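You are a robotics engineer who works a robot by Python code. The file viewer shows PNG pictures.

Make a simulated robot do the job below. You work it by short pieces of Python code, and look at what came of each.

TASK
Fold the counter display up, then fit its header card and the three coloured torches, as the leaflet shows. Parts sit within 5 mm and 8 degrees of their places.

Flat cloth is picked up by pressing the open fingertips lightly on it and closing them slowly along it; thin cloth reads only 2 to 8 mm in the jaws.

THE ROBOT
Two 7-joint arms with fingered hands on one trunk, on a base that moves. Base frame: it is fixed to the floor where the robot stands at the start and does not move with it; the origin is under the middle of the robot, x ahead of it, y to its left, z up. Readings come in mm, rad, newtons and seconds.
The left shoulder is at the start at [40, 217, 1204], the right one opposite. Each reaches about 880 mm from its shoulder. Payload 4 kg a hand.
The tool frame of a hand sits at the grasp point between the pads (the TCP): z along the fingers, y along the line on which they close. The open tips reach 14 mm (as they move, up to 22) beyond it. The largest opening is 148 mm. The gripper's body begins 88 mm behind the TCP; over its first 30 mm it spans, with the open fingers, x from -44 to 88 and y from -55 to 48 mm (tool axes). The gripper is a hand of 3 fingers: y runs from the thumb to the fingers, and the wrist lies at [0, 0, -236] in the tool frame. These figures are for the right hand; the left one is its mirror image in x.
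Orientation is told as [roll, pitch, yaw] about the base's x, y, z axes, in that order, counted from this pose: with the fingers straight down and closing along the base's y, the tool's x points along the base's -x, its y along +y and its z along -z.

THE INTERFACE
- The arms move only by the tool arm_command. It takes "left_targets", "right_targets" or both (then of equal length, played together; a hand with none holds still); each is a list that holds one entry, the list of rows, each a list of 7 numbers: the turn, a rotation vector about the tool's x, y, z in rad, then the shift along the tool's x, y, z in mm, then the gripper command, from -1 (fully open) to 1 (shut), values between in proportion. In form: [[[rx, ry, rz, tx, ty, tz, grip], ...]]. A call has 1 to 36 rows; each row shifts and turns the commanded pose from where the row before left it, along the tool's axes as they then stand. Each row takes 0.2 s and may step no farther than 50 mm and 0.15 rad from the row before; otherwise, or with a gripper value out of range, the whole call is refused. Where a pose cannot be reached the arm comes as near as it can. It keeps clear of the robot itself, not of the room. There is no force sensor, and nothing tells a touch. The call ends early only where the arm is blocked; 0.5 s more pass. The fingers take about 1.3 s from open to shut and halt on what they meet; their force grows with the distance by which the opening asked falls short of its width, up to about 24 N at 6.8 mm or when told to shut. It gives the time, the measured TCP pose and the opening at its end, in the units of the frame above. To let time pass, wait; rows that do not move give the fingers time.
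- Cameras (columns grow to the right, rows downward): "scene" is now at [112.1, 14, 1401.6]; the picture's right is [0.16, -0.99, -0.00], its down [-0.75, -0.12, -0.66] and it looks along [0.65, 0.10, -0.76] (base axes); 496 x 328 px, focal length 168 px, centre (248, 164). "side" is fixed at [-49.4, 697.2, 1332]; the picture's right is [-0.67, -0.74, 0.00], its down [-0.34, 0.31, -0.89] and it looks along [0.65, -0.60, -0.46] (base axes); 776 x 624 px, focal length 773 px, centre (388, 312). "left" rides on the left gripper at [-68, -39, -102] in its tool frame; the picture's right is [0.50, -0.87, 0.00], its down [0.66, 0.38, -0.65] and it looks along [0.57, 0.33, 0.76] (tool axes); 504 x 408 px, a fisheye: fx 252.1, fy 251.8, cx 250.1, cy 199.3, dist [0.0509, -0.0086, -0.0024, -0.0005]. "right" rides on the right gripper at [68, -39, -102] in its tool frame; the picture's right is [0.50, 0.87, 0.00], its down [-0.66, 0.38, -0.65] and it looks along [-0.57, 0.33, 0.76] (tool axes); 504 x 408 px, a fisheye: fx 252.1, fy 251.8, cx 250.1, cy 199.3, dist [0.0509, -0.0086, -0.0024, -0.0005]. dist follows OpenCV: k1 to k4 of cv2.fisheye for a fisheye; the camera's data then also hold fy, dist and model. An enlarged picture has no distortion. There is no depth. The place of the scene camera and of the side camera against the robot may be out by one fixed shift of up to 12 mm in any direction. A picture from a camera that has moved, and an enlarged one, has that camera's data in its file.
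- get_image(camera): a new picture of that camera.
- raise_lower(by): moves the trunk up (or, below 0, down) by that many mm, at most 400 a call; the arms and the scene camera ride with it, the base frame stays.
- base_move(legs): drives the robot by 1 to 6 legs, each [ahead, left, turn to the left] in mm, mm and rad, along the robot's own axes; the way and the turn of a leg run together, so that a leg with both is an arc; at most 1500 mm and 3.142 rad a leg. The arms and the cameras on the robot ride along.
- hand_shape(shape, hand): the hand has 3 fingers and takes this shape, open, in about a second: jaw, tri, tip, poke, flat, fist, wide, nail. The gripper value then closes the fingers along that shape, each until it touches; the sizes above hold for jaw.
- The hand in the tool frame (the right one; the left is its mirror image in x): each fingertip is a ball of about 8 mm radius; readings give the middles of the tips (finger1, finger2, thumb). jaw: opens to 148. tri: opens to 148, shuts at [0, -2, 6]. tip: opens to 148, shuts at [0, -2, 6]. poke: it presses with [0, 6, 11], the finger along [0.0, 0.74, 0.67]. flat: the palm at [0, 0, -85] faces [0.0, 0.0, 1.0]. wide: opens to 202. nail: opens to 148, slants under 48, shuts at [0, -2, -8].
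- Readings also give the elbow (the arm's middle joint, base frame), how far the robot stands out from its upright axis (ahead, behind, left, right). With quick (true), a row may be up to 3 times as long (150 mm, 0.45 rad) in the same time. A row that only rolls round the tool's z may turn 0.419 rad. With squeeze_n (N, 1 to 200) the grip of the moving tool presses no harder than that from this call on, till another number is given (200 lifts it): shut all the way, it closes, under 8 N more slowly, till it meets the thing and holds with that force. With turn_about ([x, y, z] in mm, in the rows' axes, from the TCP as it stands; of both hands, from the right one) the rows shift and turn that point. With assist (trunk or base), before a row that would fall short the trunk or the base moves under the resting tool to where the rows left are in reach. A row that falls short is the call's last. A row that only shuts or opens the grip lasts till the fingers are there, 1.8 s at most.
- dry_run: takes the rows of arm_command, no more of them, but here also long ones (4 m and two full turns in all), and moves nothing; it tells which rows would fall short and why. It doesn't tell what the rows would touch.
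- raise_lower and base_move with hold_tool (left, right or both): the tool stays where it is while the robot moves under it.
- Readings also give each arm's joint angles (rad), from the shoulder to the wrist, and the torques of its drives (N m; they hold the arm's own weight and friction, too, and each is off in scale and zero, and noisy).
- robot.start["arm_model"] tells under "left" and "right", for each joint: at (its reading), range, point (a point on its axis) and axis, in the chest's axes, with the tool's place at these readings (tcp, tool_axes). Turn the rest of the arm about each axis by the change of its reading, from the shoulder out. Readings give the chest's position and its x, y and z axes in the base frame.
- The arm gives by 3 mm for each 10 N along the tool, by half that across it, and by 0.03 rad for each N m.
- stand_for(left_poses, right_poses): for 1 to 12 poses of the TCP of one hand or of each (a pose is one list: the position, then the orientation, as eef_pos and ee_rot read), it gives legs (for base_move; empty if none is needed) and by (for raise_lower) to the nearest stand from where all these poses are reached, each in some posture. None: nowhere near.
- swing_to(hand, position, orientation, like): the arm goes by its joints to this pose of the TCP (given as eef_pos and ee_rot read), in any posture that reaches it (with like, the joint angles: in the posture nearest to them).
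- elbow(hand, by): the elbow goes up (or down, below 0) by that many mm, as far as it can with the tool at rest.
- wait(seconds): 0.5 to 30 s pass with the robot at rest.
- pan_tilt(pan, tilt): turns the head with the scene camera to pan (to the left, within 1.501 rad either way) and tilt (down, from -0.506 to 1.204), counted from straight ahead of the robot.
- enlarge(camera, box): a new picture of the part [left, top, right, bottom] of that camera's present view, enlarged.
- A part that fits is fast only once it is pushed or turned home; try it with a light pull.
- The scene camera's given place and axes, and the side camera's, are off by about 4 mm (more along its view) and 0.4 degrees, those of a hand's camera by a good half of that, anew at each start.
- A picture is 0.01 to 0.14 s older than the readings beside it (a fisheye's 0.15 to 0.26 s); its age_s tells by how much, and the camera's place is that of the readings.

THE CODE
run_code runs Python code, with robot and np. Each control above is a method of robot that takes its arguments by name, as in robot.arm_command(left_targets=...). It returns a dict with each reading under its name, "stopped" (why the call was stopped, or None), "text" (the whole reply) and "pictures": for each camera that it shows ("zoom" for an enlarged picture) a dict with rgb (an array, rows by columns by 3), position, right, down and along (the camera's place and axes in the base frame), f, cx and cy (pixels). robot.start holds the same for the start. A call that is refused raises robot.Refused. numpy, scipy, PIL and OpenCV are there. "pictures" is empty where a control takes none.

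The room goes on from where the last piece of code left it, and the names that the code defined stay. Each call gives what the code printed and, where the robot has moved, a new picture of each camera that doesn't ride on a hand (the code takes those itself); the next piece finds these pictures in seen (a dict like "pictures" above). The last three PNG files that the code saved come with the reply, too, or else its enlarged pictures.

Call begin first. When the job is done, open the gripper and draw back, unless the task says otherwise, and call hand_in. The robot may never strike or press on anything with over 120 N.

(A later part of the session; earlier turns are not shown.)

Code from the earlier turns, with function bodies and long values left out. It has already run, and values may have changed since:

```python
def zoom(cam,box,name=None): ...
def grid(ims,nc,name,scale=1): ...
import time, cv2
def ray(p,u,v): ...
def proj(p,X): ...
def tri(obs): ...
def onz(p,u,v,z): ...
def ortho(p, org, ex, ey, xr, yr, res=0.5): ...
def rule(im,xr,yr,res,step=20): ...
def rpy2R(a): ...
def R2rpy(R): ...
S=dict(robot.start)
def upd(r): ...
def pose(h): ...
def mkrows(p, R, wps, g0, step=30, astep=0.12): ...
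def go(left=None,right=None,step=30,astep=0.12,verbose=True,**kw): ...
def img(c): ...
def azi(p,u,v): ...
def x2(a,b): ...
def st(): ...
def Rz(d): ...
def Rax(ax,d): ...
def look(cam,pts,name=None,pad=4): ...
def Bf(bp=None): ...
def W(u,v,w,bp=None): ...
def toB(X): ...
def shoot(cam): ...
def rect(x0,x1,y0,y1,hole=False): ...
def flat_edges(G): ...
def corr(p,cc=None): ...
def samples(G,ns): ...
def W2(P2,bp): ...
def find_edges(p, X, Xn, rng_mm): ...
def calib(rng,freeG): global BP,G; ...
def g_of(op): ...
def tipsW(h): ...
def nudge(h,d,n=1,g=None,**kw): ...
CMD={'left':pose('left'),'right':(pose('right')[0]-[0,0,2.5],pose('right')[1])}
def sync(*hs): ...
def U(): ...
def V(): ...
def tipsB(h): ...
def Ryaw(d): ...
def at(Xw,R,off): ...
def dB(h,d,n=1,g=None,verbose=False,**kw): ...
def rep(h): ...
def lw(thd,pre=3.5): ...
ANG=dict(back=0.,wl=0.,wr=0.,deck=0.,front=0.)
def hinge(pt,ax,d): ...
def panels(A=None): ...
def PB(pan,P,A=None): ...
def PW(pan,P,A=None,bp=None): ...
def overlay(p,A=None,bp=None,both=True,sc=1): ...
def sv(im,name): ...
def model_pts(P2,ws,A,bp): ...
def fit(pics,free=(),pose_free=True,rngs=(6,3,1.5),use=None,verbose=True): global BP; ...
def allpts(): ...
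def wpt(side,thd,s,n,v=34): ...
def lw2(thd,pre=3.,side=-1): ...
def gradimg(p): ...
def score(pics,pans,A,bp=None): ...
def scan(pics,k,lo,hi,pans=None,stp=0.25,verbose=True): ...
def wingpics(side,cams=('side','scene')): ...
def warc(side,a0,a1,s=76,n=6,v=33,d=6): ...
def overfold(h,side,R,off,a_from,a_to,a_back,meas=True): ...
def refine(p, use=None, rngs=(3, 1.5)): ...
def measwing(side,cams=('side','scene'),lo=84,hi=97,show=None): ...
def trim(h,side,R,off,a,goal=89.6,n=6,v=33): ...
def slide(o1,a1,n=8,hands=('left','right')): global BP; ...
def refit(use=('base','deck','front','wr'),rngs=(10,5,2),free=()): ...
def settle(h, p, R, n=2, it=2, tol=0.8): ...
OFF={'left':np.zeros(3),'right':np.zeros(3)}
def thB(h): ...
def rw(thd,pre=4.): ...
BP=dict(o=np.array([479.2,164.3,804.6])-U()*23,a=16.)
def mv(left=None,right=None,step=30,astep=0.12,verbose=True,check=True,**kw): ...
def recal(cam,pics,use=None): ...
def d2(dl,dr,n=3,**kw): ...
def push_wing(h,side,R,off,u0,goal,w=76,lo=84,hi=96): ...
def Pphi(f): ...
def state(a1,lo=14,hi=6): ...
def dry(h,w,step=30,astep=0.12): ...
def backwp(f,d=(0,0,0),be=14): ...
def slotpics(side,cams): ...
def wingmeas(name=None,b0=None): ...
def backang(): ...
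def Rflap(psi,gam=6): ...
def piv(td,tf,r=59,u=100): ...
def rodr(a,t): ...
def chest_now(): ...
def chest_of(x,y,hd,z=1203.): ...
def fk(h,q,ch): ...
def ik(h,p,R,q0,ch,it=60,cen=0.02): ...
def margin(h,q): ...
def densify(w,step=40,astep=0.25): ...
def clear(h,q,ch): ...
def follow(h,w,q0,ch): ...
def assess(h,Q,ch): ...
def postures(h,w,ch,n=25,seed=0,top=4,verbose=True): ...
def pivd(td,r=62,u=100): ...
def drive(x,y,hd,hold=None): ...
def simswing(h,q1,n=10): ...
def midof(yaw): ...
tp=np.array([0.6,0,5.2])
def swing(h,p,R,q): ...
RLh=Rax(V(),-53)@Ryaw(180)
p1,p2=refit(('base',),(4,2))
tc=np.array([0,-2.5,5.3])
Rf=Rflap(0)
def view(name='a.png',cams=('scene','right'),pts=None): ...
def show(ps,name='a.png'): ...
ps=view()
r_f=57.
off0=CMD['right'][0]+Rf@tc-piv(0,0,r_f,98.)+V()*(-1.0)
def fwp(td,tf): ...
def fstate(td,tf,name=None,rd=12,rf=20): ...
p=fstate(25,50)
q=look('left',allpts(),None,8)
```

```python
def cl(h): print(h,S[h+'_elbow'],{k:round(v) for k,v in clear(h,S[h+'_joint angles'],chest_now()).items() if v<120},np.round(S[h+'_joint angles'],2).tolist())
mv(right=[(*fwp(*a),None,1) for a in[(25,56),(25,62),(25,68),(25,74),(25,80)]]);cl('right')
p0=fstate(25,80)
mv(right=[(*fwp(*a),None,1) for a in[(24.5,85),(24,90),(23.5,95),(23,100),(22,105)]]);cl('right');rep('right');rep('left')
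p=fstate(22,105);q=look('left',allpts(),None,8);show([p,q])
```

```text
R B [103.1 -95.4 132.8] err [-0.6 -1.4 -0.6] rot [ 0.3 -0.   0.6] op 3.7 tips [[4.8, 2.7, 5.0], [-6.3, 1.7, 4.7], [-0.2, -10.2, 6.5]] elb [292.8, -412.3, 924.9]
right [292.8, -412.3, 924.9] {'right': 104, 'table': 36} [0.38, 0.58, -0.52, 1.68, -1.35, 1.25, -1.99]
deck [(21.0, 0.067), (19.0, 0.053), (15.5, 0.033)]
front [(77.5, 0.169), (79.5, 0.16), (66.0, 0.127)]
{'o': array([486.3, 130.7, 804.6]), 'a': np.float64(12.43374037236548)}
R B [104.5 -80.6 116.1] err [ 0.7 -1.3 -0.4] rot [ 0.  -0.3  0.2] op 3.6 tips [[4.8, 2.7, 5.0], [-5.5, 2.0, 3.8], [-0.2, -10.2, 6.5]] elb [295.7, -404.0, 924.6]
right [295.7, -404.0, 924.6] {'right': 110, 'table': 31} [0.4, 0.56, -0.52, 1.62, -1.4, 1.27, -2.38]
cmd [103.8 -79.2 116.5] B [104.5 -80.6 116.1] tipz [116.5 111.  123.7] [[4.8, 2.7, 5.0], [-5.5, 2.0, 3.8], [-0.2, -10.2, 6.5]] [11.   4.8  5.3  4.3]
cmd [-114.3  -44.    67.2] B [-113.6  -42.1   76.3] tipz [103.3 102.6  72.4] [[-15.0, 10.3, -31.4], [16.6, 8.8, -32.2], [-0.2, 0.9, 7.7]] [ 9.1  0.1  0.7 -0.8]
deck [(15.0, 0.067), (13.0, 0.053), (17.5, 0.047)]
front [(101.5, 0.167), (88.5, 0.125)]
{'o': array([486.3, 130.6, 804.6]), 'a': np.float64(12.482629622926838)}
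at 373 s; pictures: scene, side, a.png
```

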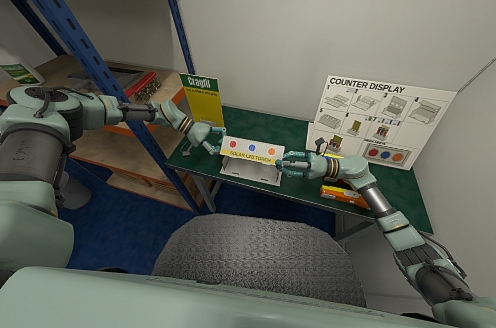

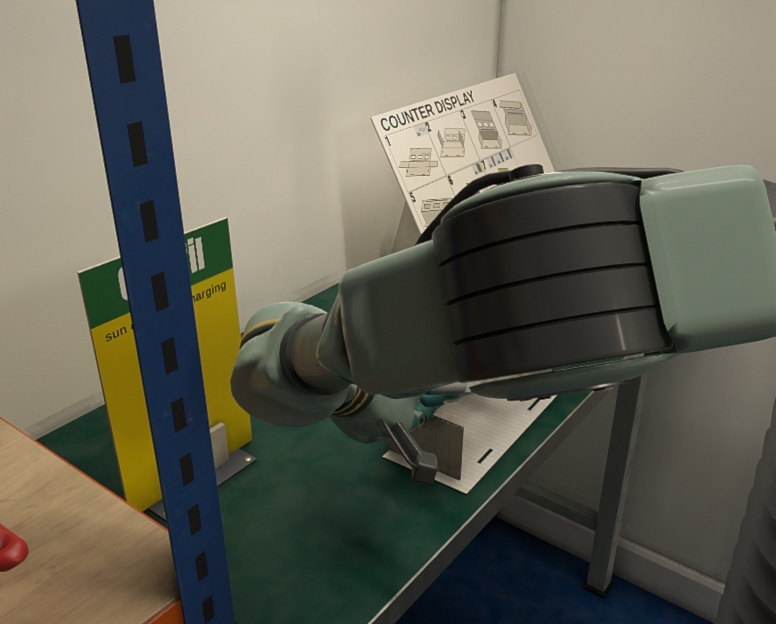

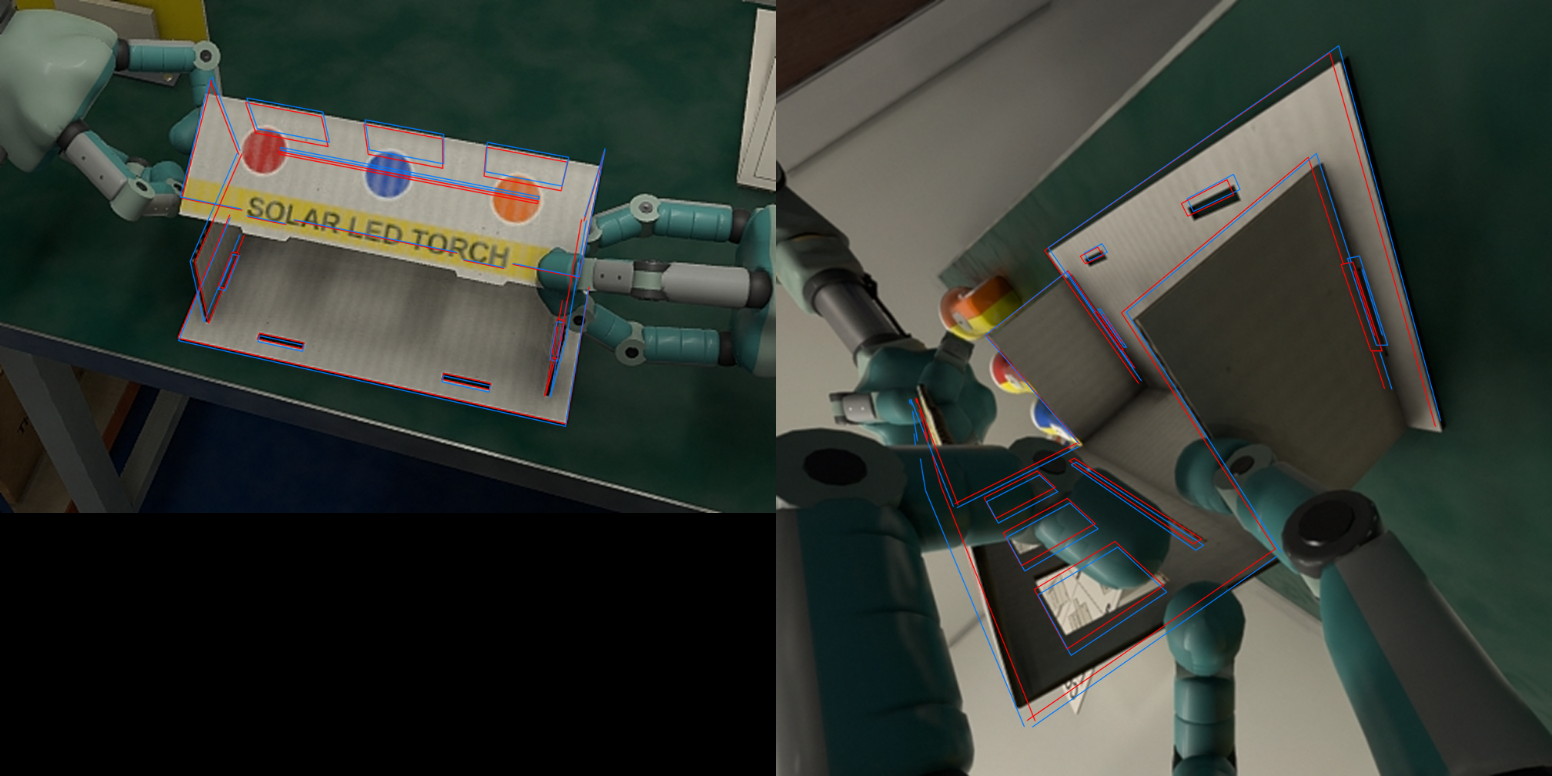

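```python
def scan2(pics,td,tf,rd=10,rf=14,pans=('front',)):
    best=(-1,)
    for stp,(c1,c2),(r1,r2) in((1.0,(td,tf),(rd,rf)),(0.25,(None,None),(1,1.5))):
        if c1 is None: c1,c2=best[1:]
        for a in np.arange(c1-r1,c1+r1+.01,stp):
            for b in np.arange(c2-r2,c2+r2+.01,stp):
                s=score(pics,list(pans),{**ANG,'deck':a,'front':b})
                if s>best[0]: best=(s,a,b)
    ANG.update(deck=float(best[1]),front=float(best[2]));print('deck,front',best[1:],round(best[0],3))
scan2([p],22,105)
def fstate(td,tf,rd=8,rf=10):
    ANG.update(deck=td,front=tf)
    p=look('scene',allpts(),None,14)
    fit([p],use=['base'],rngs=(4,2),verbose=False);scan2([p],td,tf,rd,rf)
    return p
print(dry('right',[fwp(*a) for a in[(21.5,110),(21,115),(20.5,120),(20,126)]]))
mv(right=[(*fwp(*a),None,2) for a in[(21.5,110),(21,115),(20.5,120),(20,126)]]);cl('right');rep('right');rep('left')
p=fstate(20,126);q=look('left',allpts(),None,8);show([p,q])
```

```text
deck,front (np.float64(20.5), np.float64(98.75)) 0.28
every row is in reach
R B [103.5 -61.4 104.9] err [-0.2  0.7 -0.6] rot [ 0.  -0.1  0.1] op 3.8 tips [[4.8, 2.7, 5.0], [-5.5, 2.0, 3.8], [-0.2, -10.2, 6.5]] elb [302.6, -394.4, 923.5]
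right [302.6, -394.4, 923.5] {'right': 118, 'table': 27} [0.43, 0.55, -0.52, 1.56, -1.42, 1.28, -2.73]
cmd [103.8 -62.1 105.5] B [103.5 -61.4 104.9] tipz [106.9  98.9 109.9] [[4.8, 2.7, 5.0], [-5.5, 2.0, 3.8], [-0.2, -10.2, 6.5]] [12.6  4.3  4.9  4.4]
cmd [-114.4  -43.9   67.2] B [-112.6  -42.8   75. ] tipz [102.  101.3  71.3] [[-15.0, 10.3, -31.4], [16.6, 8.8, -32.2], [-0.1, 0.1, 6.4]] [ 9.1  0.4  0.7 -1. ]
deck,front (np.float64(18.25), np.float64(119.0)) 0.274
at 375 s; pictures: scene, side, a.png
```

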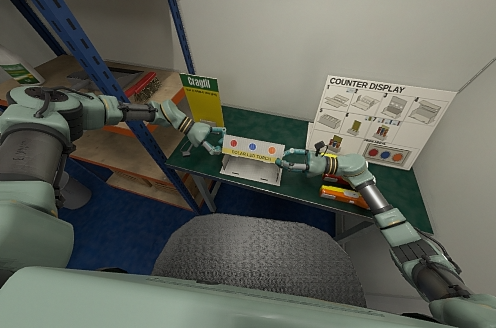

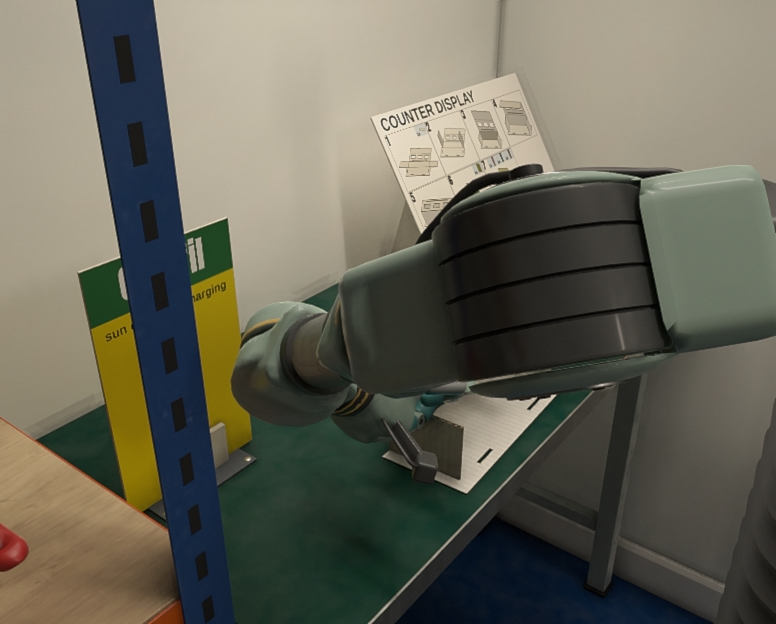

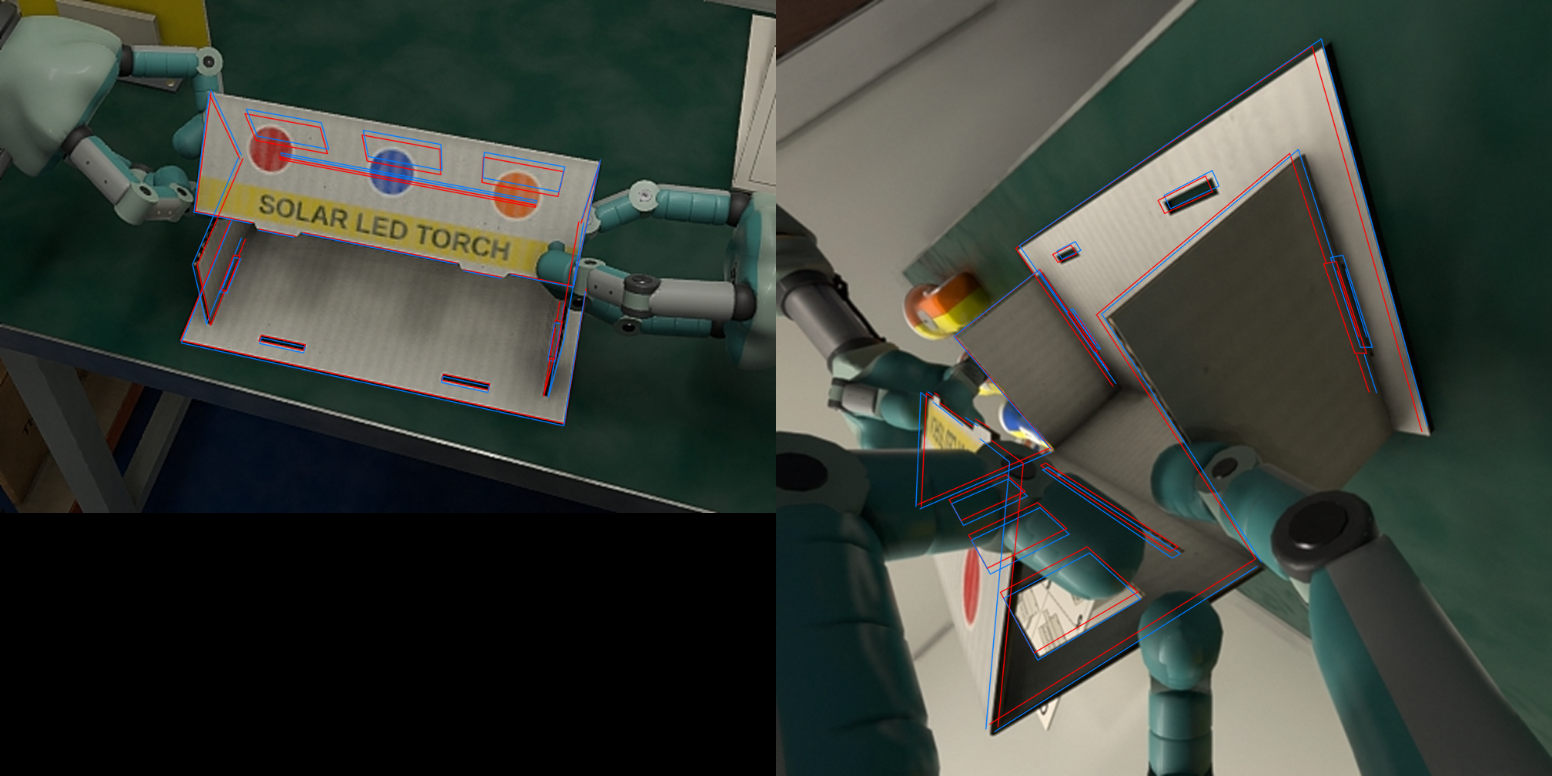

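```python
def fwp(td,tf,lag=0):
    R=Rflap(td+tf-lag);return (piv(td,tf,r_f,98.)+off0-R@tc,R)
mv(right=[(*fwp(20,131,4),None,2),(*fwp(20,136,8),None,2)]);cl('right');rep('right');rep('left')
p0=fstate(18,128,5,6)
mv(right=[(*fwp(*a),None,1) for a in[(18,129,8),(16,122,7),(13,115,6),(10,108,5),(8,102,4),(6,96,3)]]);rep('right')
p=fstate(5,92);show([p0,p])
```

```text
R B [103.1 -54.  101.7] err [-0.6 -0.6  0.9] rot [ 0.1 -0.1  0.2] op 3.6 tips [[5.9, 2.9, 4.8], [-4.7, 3.0, 3.9], [-0.2, -10.2, 6.5]] elb [306.5, -385.0, 926.4]
right [306.5, -385.0, 926.4] {'table': 25} [0.45, 0.53, -0.53, 1.5, -1.42, 1.3, -2.8]
cmd [103.8 -53.4 100.8] B [103.1 -54.  101.7] tipz [104.7  95.8 106.3] [[5.9, 2.9, 4.8], [-4.7, 3.0, 3.9], [-0.2, -10.2, 6.5]] [12.2  4.8  5.4  3.6]
cmd [-114.5  -44.    67.2] B [-112.8  -42.9   75.1] tipz [102.1 101.4  71.4] [[-15.0, 10.3, -31.4], [16.6, 8.8, -32.2], [-0.1, 0.1, 6.4]] [ 9.1  0.7  0.5 -1.2]
deck,front (np.float64(15.25), np.float64(128.0)) 0.271
R B [102.7 -66.7 142.7] err [-1.  -0.4 -1.7] rot [-0.2 -0.3  0. ] op 4.3 tips [[6.3, 2.4, 5.5], [-4.7, 3.0, 3.9], [0.4, -9.8, 5.3]] elb [311.4, -395.5, 935.3]
cmd [103.8 -66.3 144.4] B [102.7 -66.7 142.7] tipz [141.2 138.9 152.3] [[6.3, 2.4, 5.5], [-4.7, 3.0, 3.9], [0.4, -9.8, 5.3]] [14.2  3.8  5.3  6.4]
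deck,front (np.float64(7.25), np.float64(86.75)) 0.273
at 380 s; pictures: scene, side, a.png
```

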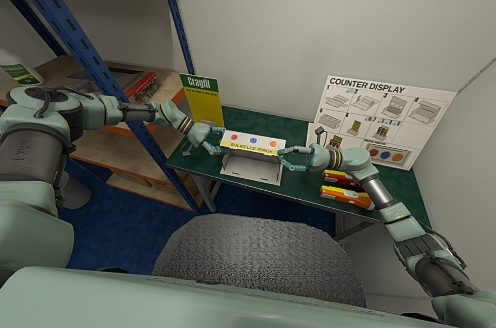

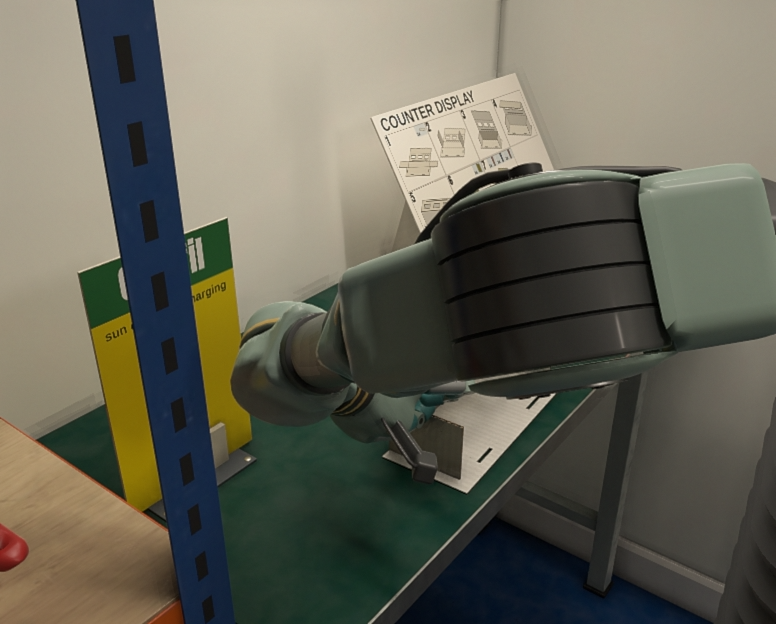

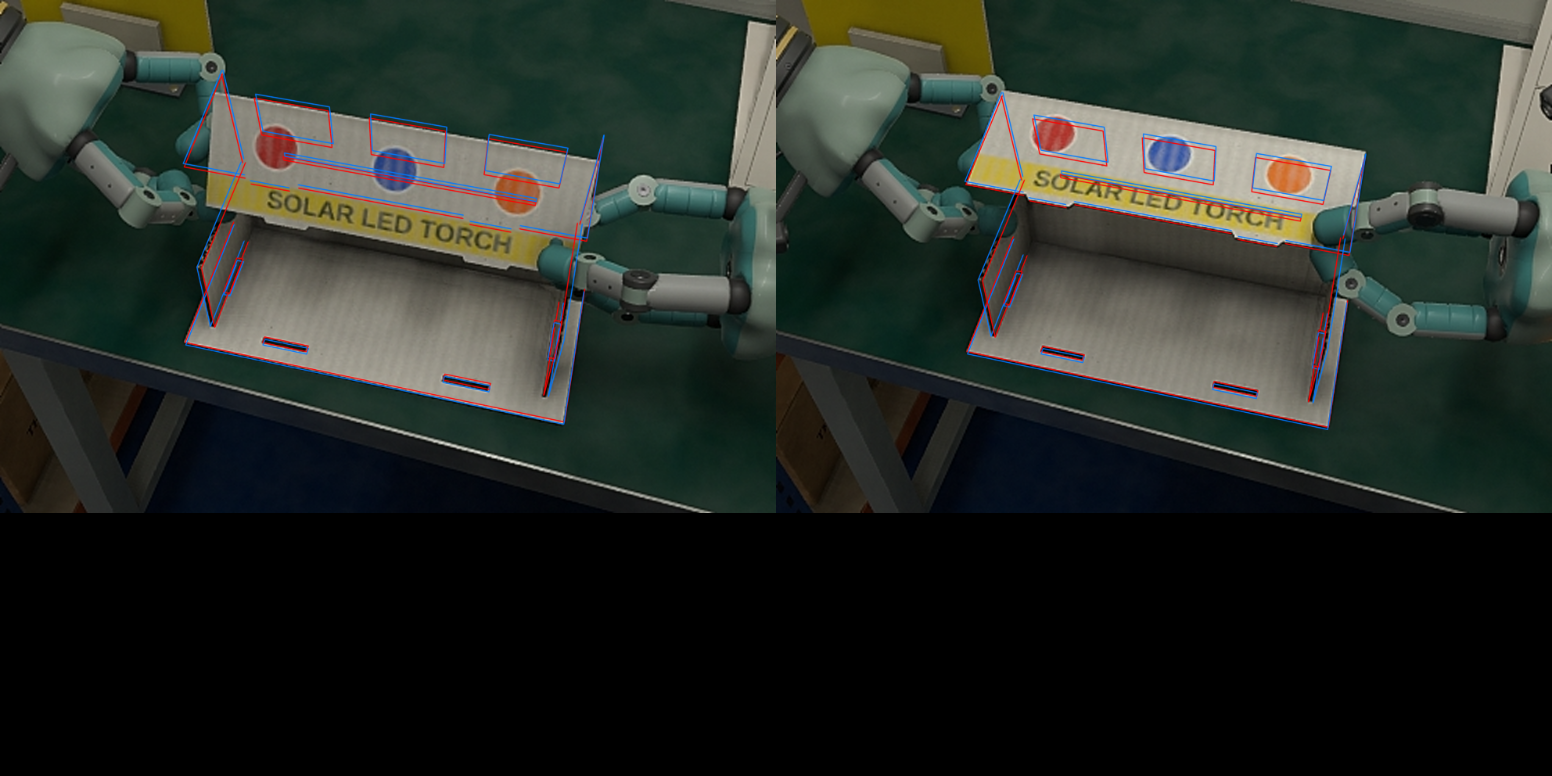

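```python
mv(right=[(*fwp(5,99.5,6),None,2)],verbose=False)
p0=fstate(6,90,4,5)
mv(right=[(None,None,g_of(34),1)],verbose=False);upd(robot.wait(seconds=0.6))
p=fstate(6,90,6,8);q=look('right',allpts(),None,8);show([p,q]);print(tipsB('right'))
```

```text
deck,front (np.float64(5.25), np.float64(93.25)) 0.276
deck,front (np.float64(9.0), np.float64(88.5)) 0.287
[[ 95.5 -42.6 132.4]
 [100.4 -85.  125.2]
 [ 96.5 -70.  166.4]]
at 383 s; pictures: scene, side, a.png
```

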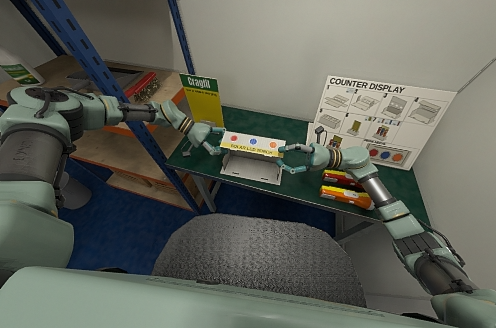

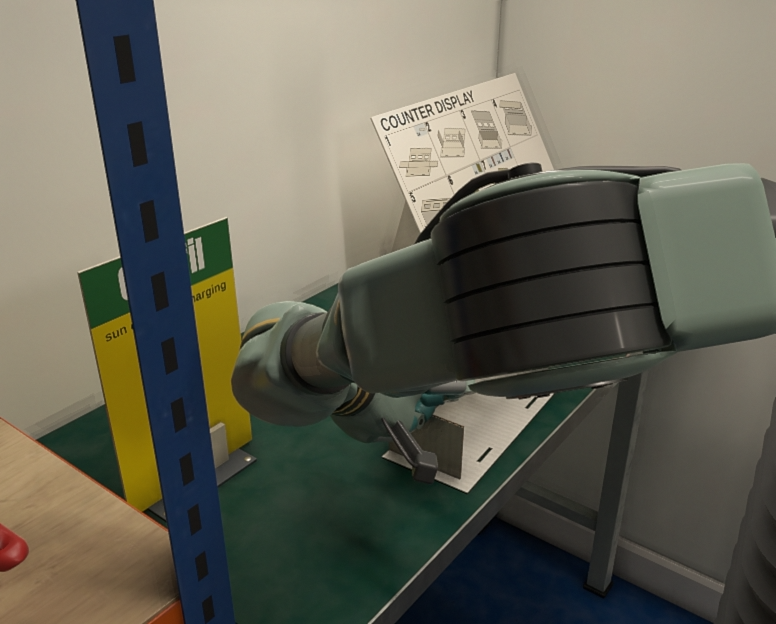

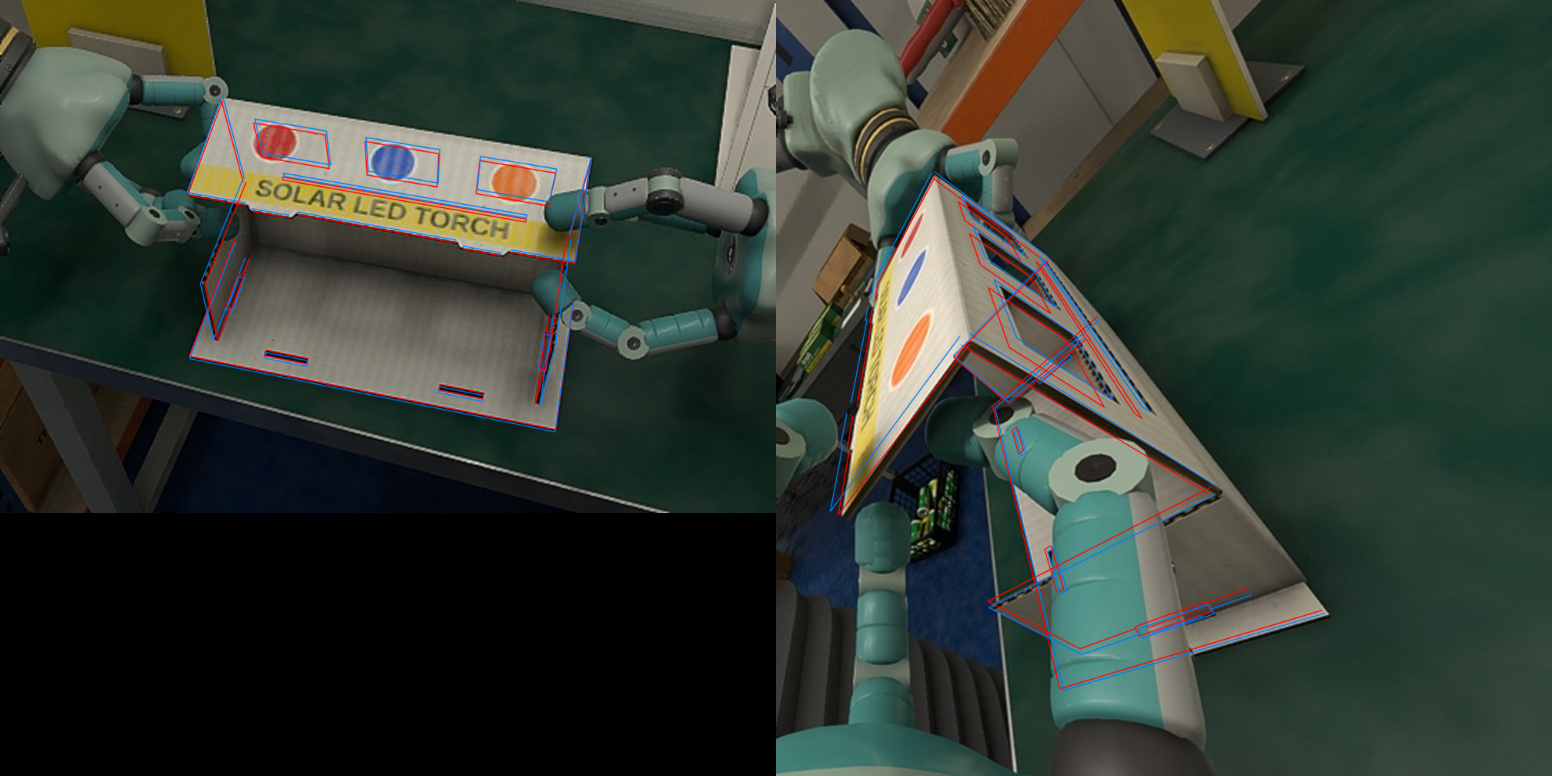

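```python
print(BP)
dB('right',[55,0,0],3)
td0=ANG['deck']
def Rdeck(td): return Rflap(td-180,0)
P0=pivd(td0,60,150)
w=[(at(P0+[0,0,15],Rflap(ps_,3),tc),Rflap(ps_,3)) for ps_ in(50,0,-50,-100,-140)]+[(at(P0,Rdeck(td0),tc),Rdeck(td0))]
w2=[(at(pivd(a,60,99),Rdeck(a),tc),Rdeck(a)) for a in(td0,30,56)]
ch=chest_now();Q=follow('right',[pose('right')]+w+w2,S['right_joint angles'],ch);print(assess('right',Q,ch),Q[-1].round(2),Q[:,6].max())
print(dry('right',w+w2,step=50,astep=0.4))
```

```text
{'o': array([488.9, 131.6, 804.6]), 'a': np.float64(13.729998063020073)}
(np.float64(0.64), {'shelf': 695, 'back': 247, 'right': 62, 'table': 3, 'body': 262}) [ 0.7  0.7 -1.   1.4 -0.7  1.   1.6] 2.361586557784456
every row is in reach
at 384 s; pictures: scene, side
```

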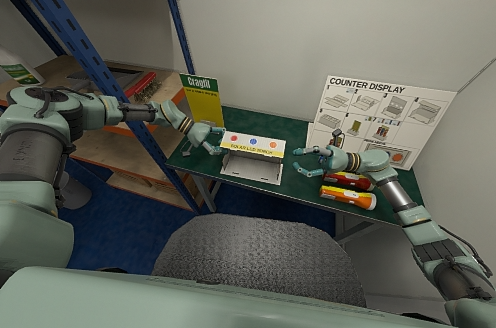

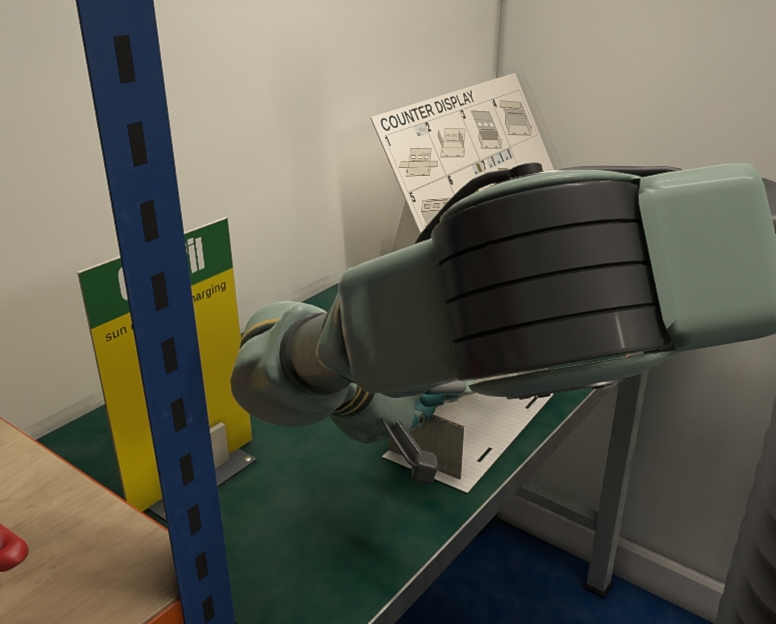

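```python
def Rdeck(td): return Rflap(td-180,8)
w=[(at(P0+[0,0,45],Rflap(ps_,0),tc),Rflap(ps_,0)) for ps_ in(70,20,-30,-80,-130)]+[(at(P0,Rdeck(td0),tc),Rdeck(td0),g_of(26))]
mv(right=w,astep=0.14);cl('right')
p=fstate(9,89,3,4);td0=ANG['deck'];Rd=Rdeck(td0)
print(settle('right',at(pivd(td0,60,130),Rd,tc),Rd),OFF)
mv(right=[(at(pivd(td0,60,100.5),Rd,tc)+OFF['right'],Rd,None,4)]);print(tipsB('right'),toB(pivd(td0,60,100.5)))
p=fstate(9,89,3,4);q=look('right',allpts(),None,8);show([p,q])
```

```text
R B [156.5  -7.9 128.1] err [ 1.2  0.  -0.4] rot [-0.  -0.1  0.2] op 25.6 tips [[17.5, 10.3, 6.1], [-17.4, 9.7, 5.6], [0.6, -20.5, 6.4]] elb [377.5, -443.7, 1047.9]
right [377.5, -443.7, 1047.9] {'right': 55, 'table': 63} [0.9, 0.83, -1.24, 1.41, -0.66, 1.02, 2.5]
deck,front (np.float64(9.5), np.float64(86.75)) 0.3
[ 0.6 -0.   0.3] {'left': array([-1.3,  0.9,  0. ]), 'right': array([-0.7,  0.7,  0.1])}
R B [106.7  -7.7 127.2] err [ 1.8  1.3 -1.4] rot [-0.1  0.1  0.3] op 25.6 tips [[17.5, 10.3, 6.1], [-17.4, 9.7, 5.6], [0.6, -20.5, 6.4]] elb [390.8, -414.4, 1036.3]
[[ 98.2  -0.2 145.2]
 [103.5   4.8 111. ]
 [100.4 -27.9 123.6]] [100.5 -10.8 127.3]
deck,front (np.float64(9.5), np.float64(86.5)) 0.3
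at 396 s; pictures: scene, side, a.png
```

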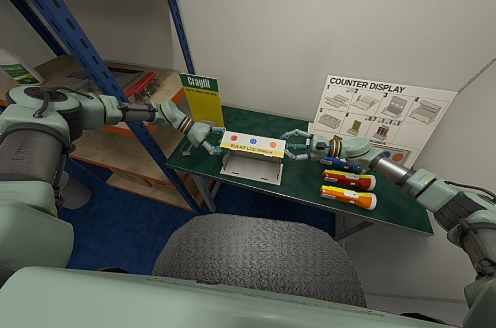

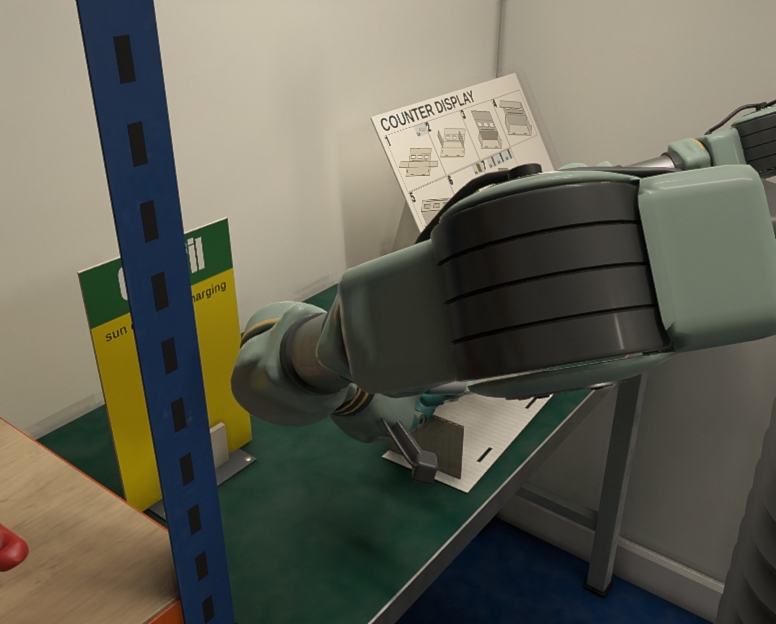

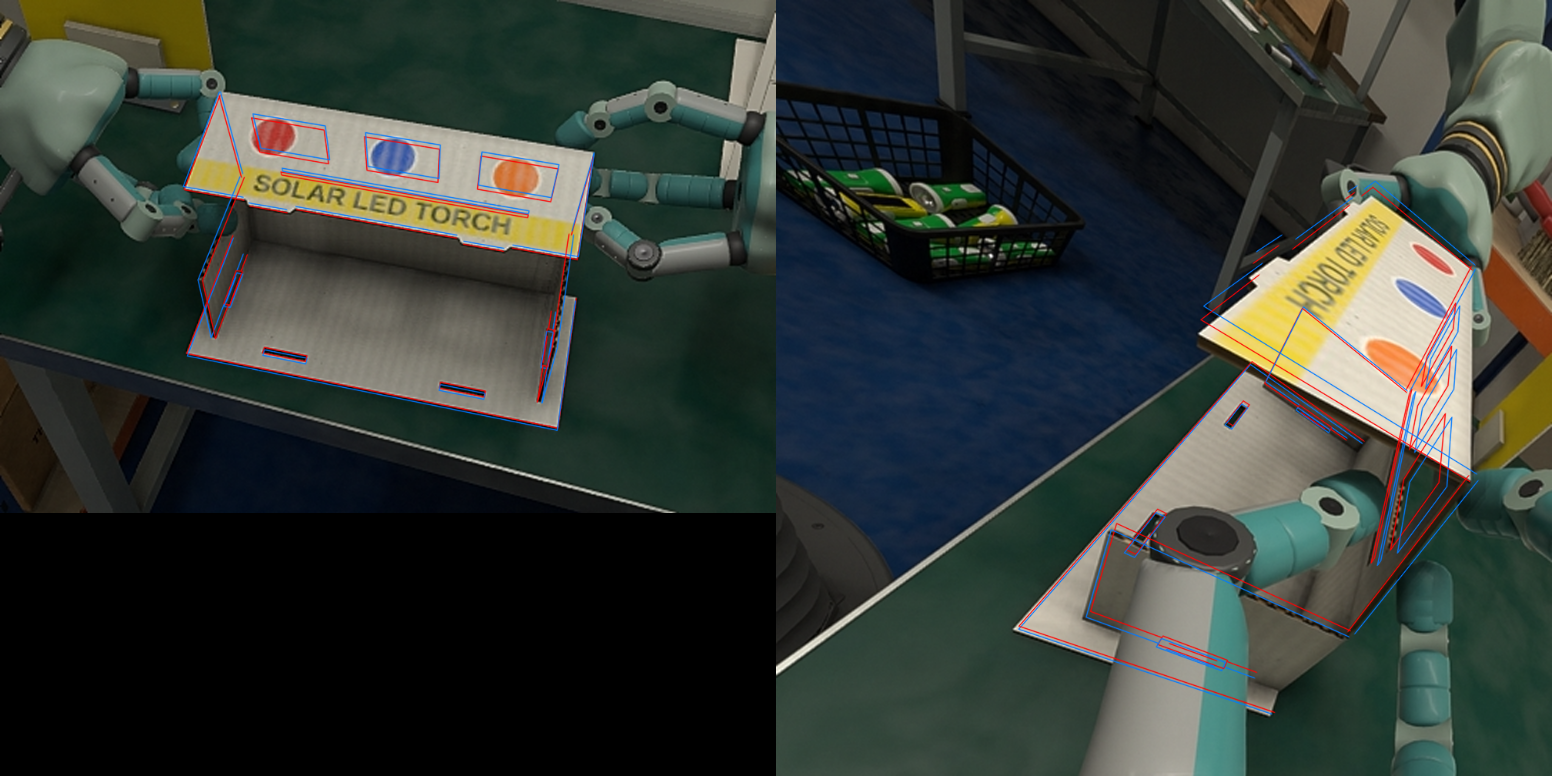

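```python
mv(right=[(None,None,g_of(12),1)],verbose=False);mv(right=[(None,None,1.0,1)]);print(tipsB('right'))
offd=CMD['right'][0]+Rd@tc-pivd(td0,60,100.5)
def dwp(td):
    R=Rdeck(td);return (pivd(td,60,100.5)+offd-R@tc,R)
mv(right=[dwp(a) for a in np.arange(td0+4,36,4)]);cl('right')
p0=fstate(32,88,6,5)
mv(right=[dwp(a) for a in np.arange(38,56.1,3)]);cl('right');rep('right');rep('left')
p=fstate(53,88,6,5);q=look('right',allpts(),None,8);show([p,q]);print(BP)
```

```text
R B [105.6  -8.6 126.4] err [ 0.7  0.5 -2.2] rot [-0.   0.   0.4] op 2.5 tips [[4.4, 3.7, 4.4], [-5.7, 3.7, 4.9], [0.0, -9.3, 5.3]] elb [388.1, -416.2, 1039.2]
[[100.6  -5.6 130.7]
 [101.5  -3.9 120.8]
 [100.4 -17.6 124.1]]
R B [105.6 -33.2 119.9] err [ 0.7 -0.4 -0.3] rot [-0. -0. -0.] op 2.4 tips [[5.0, 5.3, 5.0], [-5.7, 3.7, 4.9], [0.5, -8.0, 5.3]] elb [365.9, -438.4, 1018.5]
right [365.9, -438.4, 1018.5] {'right': 64, 'table': 50} [0.78, 0.79, -1.15, 1.59, -0.71, 0.76, 2.23]
deck,front (np.float64(29.5), np.float64(89.75)) 0.299
R B [106.  -49.6 106.5] err [1.1 0.7 2.4] rot [ 0.  -0.2  0.3] op 2.4 tips [[5.0, 5.3, 5.0], [-5.7, 3.7, 4.9], [0.5, -8.0, 5.3]] elb [338.6, -446.8, 991.0]
right [338.6, -446.8, 991.0] {'right': 59, 'table': 27} [0.61, 0.78, -1.01, 1.66, -0.77, 0.7, 1.85]
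cmd [104.9 -50.2 104.1] B [106.  -49.6 106.5] tipz [113.3 106.   99.7] [[5.0, 5.3, 5.0], [-5.7, 3.7, 4.9], [0.5, -8.0, 5.3]] [9.6 5.  4.8 3.2]
cmd [-115.1  -44.5   67.2] B [-111.4  -44.2   76.8] tipz [103.8 103.1  73.7] [[-15.0, 10.3, -31.4], [16.6, 8.8, -32.2], [-0.1, -0.2, 5.0]] [ 8.7  0.2  0.5 -1.2]
deck,front (np.float64(49.75), np.float64(86.75)) 0.274
{'o': array([486. , 129. , 804.6]), 'a': np.float64(11.83865950321234)}
at 402 s; pictures: scene, side, a.png
```

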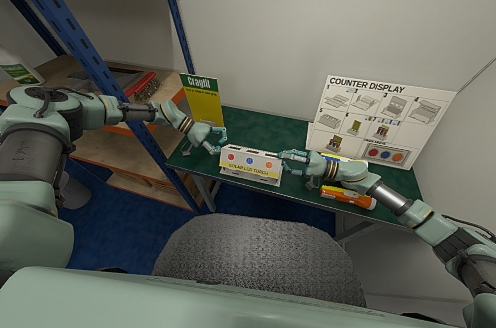

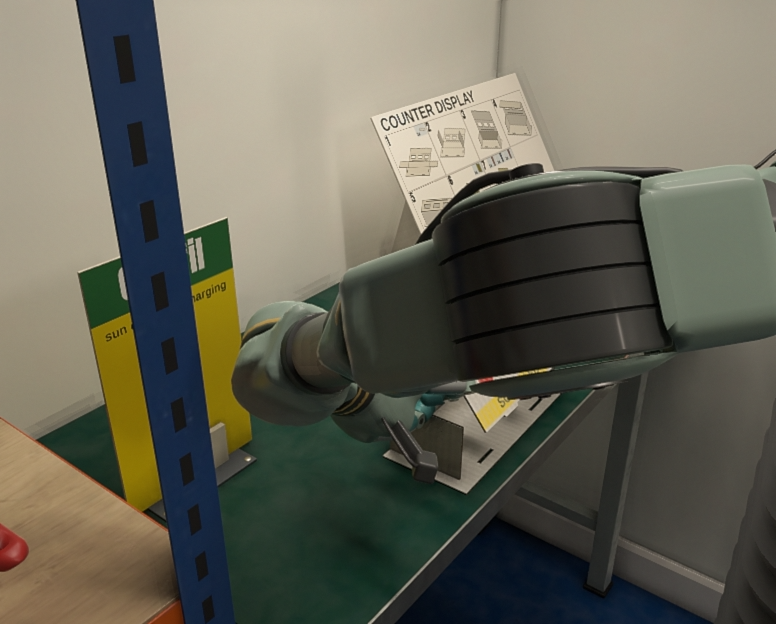

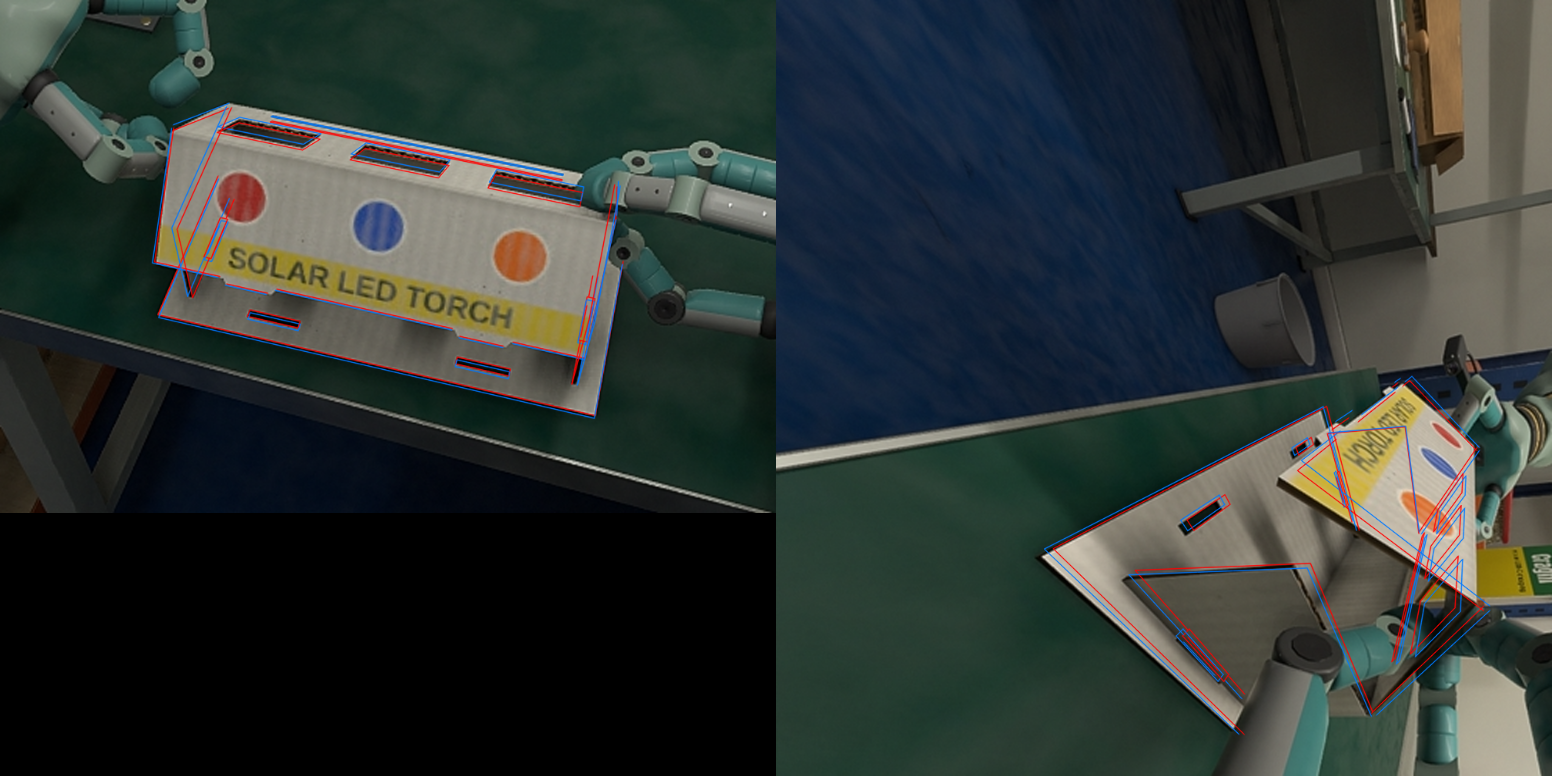

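```python
import inspect
print(rep('left')); print(rep('right'))
print(BP, ANG)
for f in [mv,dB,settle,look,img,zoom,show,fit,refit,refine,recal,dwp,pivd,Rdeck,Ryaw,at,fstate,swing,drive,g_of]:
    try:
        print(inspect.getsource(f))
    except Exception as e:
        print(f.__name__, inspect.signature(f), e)
```

```text
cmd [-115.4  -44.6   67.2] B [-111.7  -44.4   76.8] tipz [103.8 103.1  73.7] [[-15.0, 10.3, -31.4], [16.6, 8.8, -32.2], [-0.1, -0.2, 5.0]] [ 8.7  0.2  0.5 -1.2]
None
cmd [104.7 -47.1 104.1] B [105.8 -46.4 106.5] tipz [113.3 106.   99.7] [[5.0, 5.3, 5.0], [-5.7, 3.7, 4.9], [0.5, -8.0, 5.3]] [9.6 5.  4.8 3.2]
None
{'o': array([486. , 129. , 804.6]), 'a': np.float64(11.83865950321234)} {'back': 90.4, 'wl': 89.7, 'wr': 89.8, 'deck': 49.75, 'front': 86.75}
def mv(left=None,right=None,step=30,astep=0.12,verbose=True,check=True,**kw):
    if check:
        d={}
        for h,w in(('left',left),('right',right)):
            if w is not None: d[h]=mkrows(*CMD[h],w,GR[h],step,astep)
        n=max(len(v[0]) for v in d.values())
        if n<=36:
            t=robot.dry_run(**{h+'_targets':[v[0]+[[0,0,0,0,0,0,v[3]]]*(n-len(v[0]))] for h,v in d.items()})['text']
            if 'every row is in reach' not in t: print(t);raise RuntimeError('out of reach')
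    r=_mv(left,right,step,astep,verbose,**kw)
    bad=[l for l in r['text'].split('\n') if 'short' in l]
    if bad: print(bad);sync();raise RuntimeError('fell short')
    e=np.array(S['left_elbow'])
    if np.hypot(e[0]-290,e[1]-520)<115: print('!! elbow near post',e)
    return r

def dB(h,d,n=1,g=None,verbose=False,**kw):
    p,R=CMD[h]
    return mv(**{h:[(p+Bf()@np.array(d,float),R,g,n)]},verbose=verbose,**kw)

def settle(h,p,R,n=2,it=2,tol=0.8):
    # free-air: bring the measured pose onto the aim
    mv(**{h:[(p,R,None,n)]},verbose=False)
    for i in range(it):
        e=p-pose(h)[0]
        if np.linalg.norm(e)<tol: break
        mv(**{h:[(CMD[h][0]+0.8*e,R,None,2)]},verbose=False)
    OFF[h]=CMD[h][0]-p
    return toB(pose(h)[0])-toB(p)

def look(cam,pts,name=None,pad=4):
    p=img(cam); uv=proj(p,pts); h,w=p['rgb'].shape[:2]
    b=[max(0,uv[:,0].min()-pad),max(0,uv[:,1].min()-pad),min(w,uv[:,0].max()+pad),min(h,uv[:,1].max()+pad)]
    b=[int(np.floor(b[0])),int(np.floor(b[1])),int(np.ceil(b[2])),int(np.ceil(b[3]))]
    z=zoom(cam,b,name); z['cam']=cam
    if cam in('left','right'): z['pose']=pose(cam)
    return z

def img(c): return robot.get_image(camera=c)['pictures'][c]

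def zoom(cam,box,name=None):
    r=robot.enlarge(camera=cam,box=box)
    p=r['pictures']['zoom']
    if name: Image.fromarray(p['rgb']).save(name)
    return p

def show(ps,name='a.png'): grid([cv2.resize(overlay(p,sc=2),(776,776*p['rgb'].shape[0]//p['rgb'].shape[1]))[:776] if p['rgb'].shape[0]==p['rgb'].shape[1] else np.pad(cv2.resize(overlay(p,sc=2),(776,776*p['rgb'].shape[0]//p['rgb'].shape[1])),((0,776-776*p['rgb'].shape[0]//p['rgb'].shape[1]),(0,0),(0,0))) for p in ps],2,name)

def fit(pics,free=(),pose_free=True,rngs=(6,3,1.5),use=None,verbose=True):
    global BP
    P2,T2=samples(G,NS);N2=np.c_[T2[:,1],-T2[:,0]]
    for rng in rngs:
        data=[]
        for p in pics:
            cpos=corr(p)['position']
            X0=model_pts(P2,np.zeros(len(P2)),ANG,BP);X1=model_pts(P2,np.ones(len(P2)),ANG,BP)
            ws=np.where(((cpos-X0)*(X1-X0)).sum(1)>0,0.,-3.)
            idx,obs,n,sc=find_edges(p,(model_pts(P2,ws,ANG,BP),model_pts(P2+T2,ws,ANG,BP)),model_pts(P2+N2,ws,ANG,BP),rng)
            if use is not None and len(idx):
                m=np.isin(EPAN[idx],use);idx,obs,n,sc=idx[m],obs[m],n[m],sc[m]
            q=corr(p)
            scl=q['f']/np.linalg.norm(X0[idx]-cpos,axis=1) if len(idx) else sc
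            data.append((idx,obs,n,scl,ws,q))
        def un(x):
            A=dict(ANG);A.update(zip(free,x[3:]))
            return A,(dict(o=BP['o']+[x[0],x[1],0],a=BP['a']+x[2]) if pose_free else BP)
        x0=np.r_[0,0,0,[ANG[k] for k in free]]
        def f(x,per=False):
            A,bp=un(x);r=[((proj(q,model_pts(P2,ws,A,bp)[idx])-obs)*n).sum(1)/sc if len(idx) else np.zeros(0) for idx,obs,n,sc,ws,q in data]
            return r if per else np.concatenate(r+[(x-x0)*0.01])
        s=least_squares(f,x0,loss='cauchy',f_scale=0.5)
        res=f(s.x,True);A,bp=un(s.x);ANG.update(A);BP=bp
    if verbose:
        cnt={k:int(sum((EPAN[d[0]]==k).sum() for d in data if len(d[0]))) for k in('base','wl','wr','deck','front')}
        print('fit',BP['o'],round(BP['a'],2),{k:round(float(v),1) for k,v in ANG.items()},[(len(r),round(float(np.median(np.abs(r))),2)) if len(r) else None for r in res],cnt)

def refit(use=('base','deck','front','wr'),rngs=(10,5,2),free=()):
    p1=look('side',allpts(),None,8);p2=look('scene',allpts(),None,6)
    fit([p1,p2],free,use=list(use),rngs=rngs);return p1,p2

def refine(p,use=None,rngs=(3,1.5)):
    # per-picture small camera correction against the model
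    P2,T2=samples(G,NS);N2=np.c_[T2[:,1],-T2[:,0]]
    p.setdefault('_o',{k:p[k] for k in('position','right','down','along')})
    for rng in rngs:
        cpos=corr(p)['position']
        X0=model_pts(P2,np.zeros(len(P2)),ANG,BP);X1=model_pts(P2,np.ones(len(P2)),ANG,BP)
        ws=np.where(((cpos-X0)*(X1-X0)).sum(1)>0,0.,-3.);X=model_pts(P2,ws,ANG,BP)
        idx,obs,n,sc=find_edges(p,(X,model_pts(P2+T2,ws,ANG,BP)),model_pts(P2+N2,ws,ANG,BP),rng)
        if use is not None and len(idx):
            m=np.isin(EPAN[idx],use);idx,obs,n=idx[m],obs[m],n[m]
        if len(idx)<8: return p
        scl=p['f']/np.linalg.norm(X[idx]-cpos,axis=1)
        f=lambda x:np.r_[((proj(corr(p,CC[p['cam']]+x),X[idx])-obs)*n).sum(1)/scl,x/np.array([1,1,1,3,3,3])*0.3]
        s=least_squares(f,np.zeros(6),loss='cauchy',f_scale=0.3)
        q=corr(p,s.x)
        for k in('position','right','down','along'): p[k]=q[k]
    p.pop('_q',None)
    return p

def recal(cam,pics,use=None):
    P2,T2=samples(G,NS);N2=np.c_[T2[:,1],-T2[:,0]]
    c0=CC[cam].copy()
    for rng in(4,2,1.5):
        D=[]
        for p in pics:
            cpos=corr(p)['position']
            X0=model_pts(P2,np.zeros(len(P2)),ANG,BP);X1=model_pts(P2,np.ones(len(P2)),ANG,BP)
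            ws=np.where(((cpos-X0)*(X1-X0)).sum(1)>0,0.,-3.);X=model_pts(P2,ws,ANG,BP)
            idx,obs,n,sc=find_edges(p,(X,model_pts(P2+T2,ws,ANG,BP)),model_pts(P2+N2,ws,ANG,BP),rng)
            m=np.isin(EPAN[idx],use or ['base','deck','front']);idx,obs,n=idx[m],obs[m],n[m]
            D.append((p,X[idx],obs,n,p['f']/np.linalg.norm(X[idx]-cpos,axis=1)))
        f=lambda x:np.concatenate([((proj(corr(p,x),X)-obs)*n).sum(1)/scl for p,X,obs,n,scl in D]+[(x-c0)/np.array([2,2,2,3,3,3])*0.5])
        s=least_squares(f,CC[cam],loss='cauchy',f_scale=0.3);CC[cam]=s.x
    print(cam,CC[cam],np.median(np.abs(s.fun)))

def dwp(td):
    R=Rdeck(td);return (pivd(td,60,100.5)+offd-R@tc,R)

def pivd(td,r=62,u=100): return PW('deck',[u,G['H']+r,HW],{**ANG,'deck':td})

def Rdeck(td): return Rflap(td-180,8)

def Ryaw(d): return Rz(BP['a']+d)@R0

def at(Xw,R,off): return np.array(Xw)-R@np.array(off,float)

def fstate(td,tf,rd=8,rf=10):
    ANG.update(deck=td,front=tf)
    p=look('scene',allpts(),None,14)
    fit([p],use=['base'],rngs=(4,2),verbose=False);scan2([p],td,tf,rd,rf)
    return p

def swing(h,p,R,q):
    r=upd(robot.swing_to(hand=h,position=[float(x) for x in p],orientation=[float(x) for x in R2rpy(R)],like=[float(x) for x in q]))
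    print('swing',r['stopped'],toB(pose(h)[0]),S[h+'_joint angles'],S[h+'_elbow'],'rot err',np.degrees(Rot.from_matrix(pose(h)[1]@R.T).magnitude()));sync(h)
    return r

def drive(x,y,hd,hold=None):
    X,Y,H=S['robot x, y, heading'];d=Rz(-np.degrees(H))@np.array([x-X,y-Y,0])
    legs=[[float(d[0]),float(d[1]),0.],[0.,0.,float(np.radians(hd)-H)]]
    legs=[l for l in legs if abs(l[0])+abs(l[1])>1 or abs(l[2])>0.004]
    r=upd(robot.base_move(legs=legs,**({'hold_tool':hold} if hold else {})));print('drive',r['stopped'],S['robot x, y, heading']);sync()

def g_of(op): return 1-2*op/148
at 402 s; pictures: none, as the robot has not moved
```

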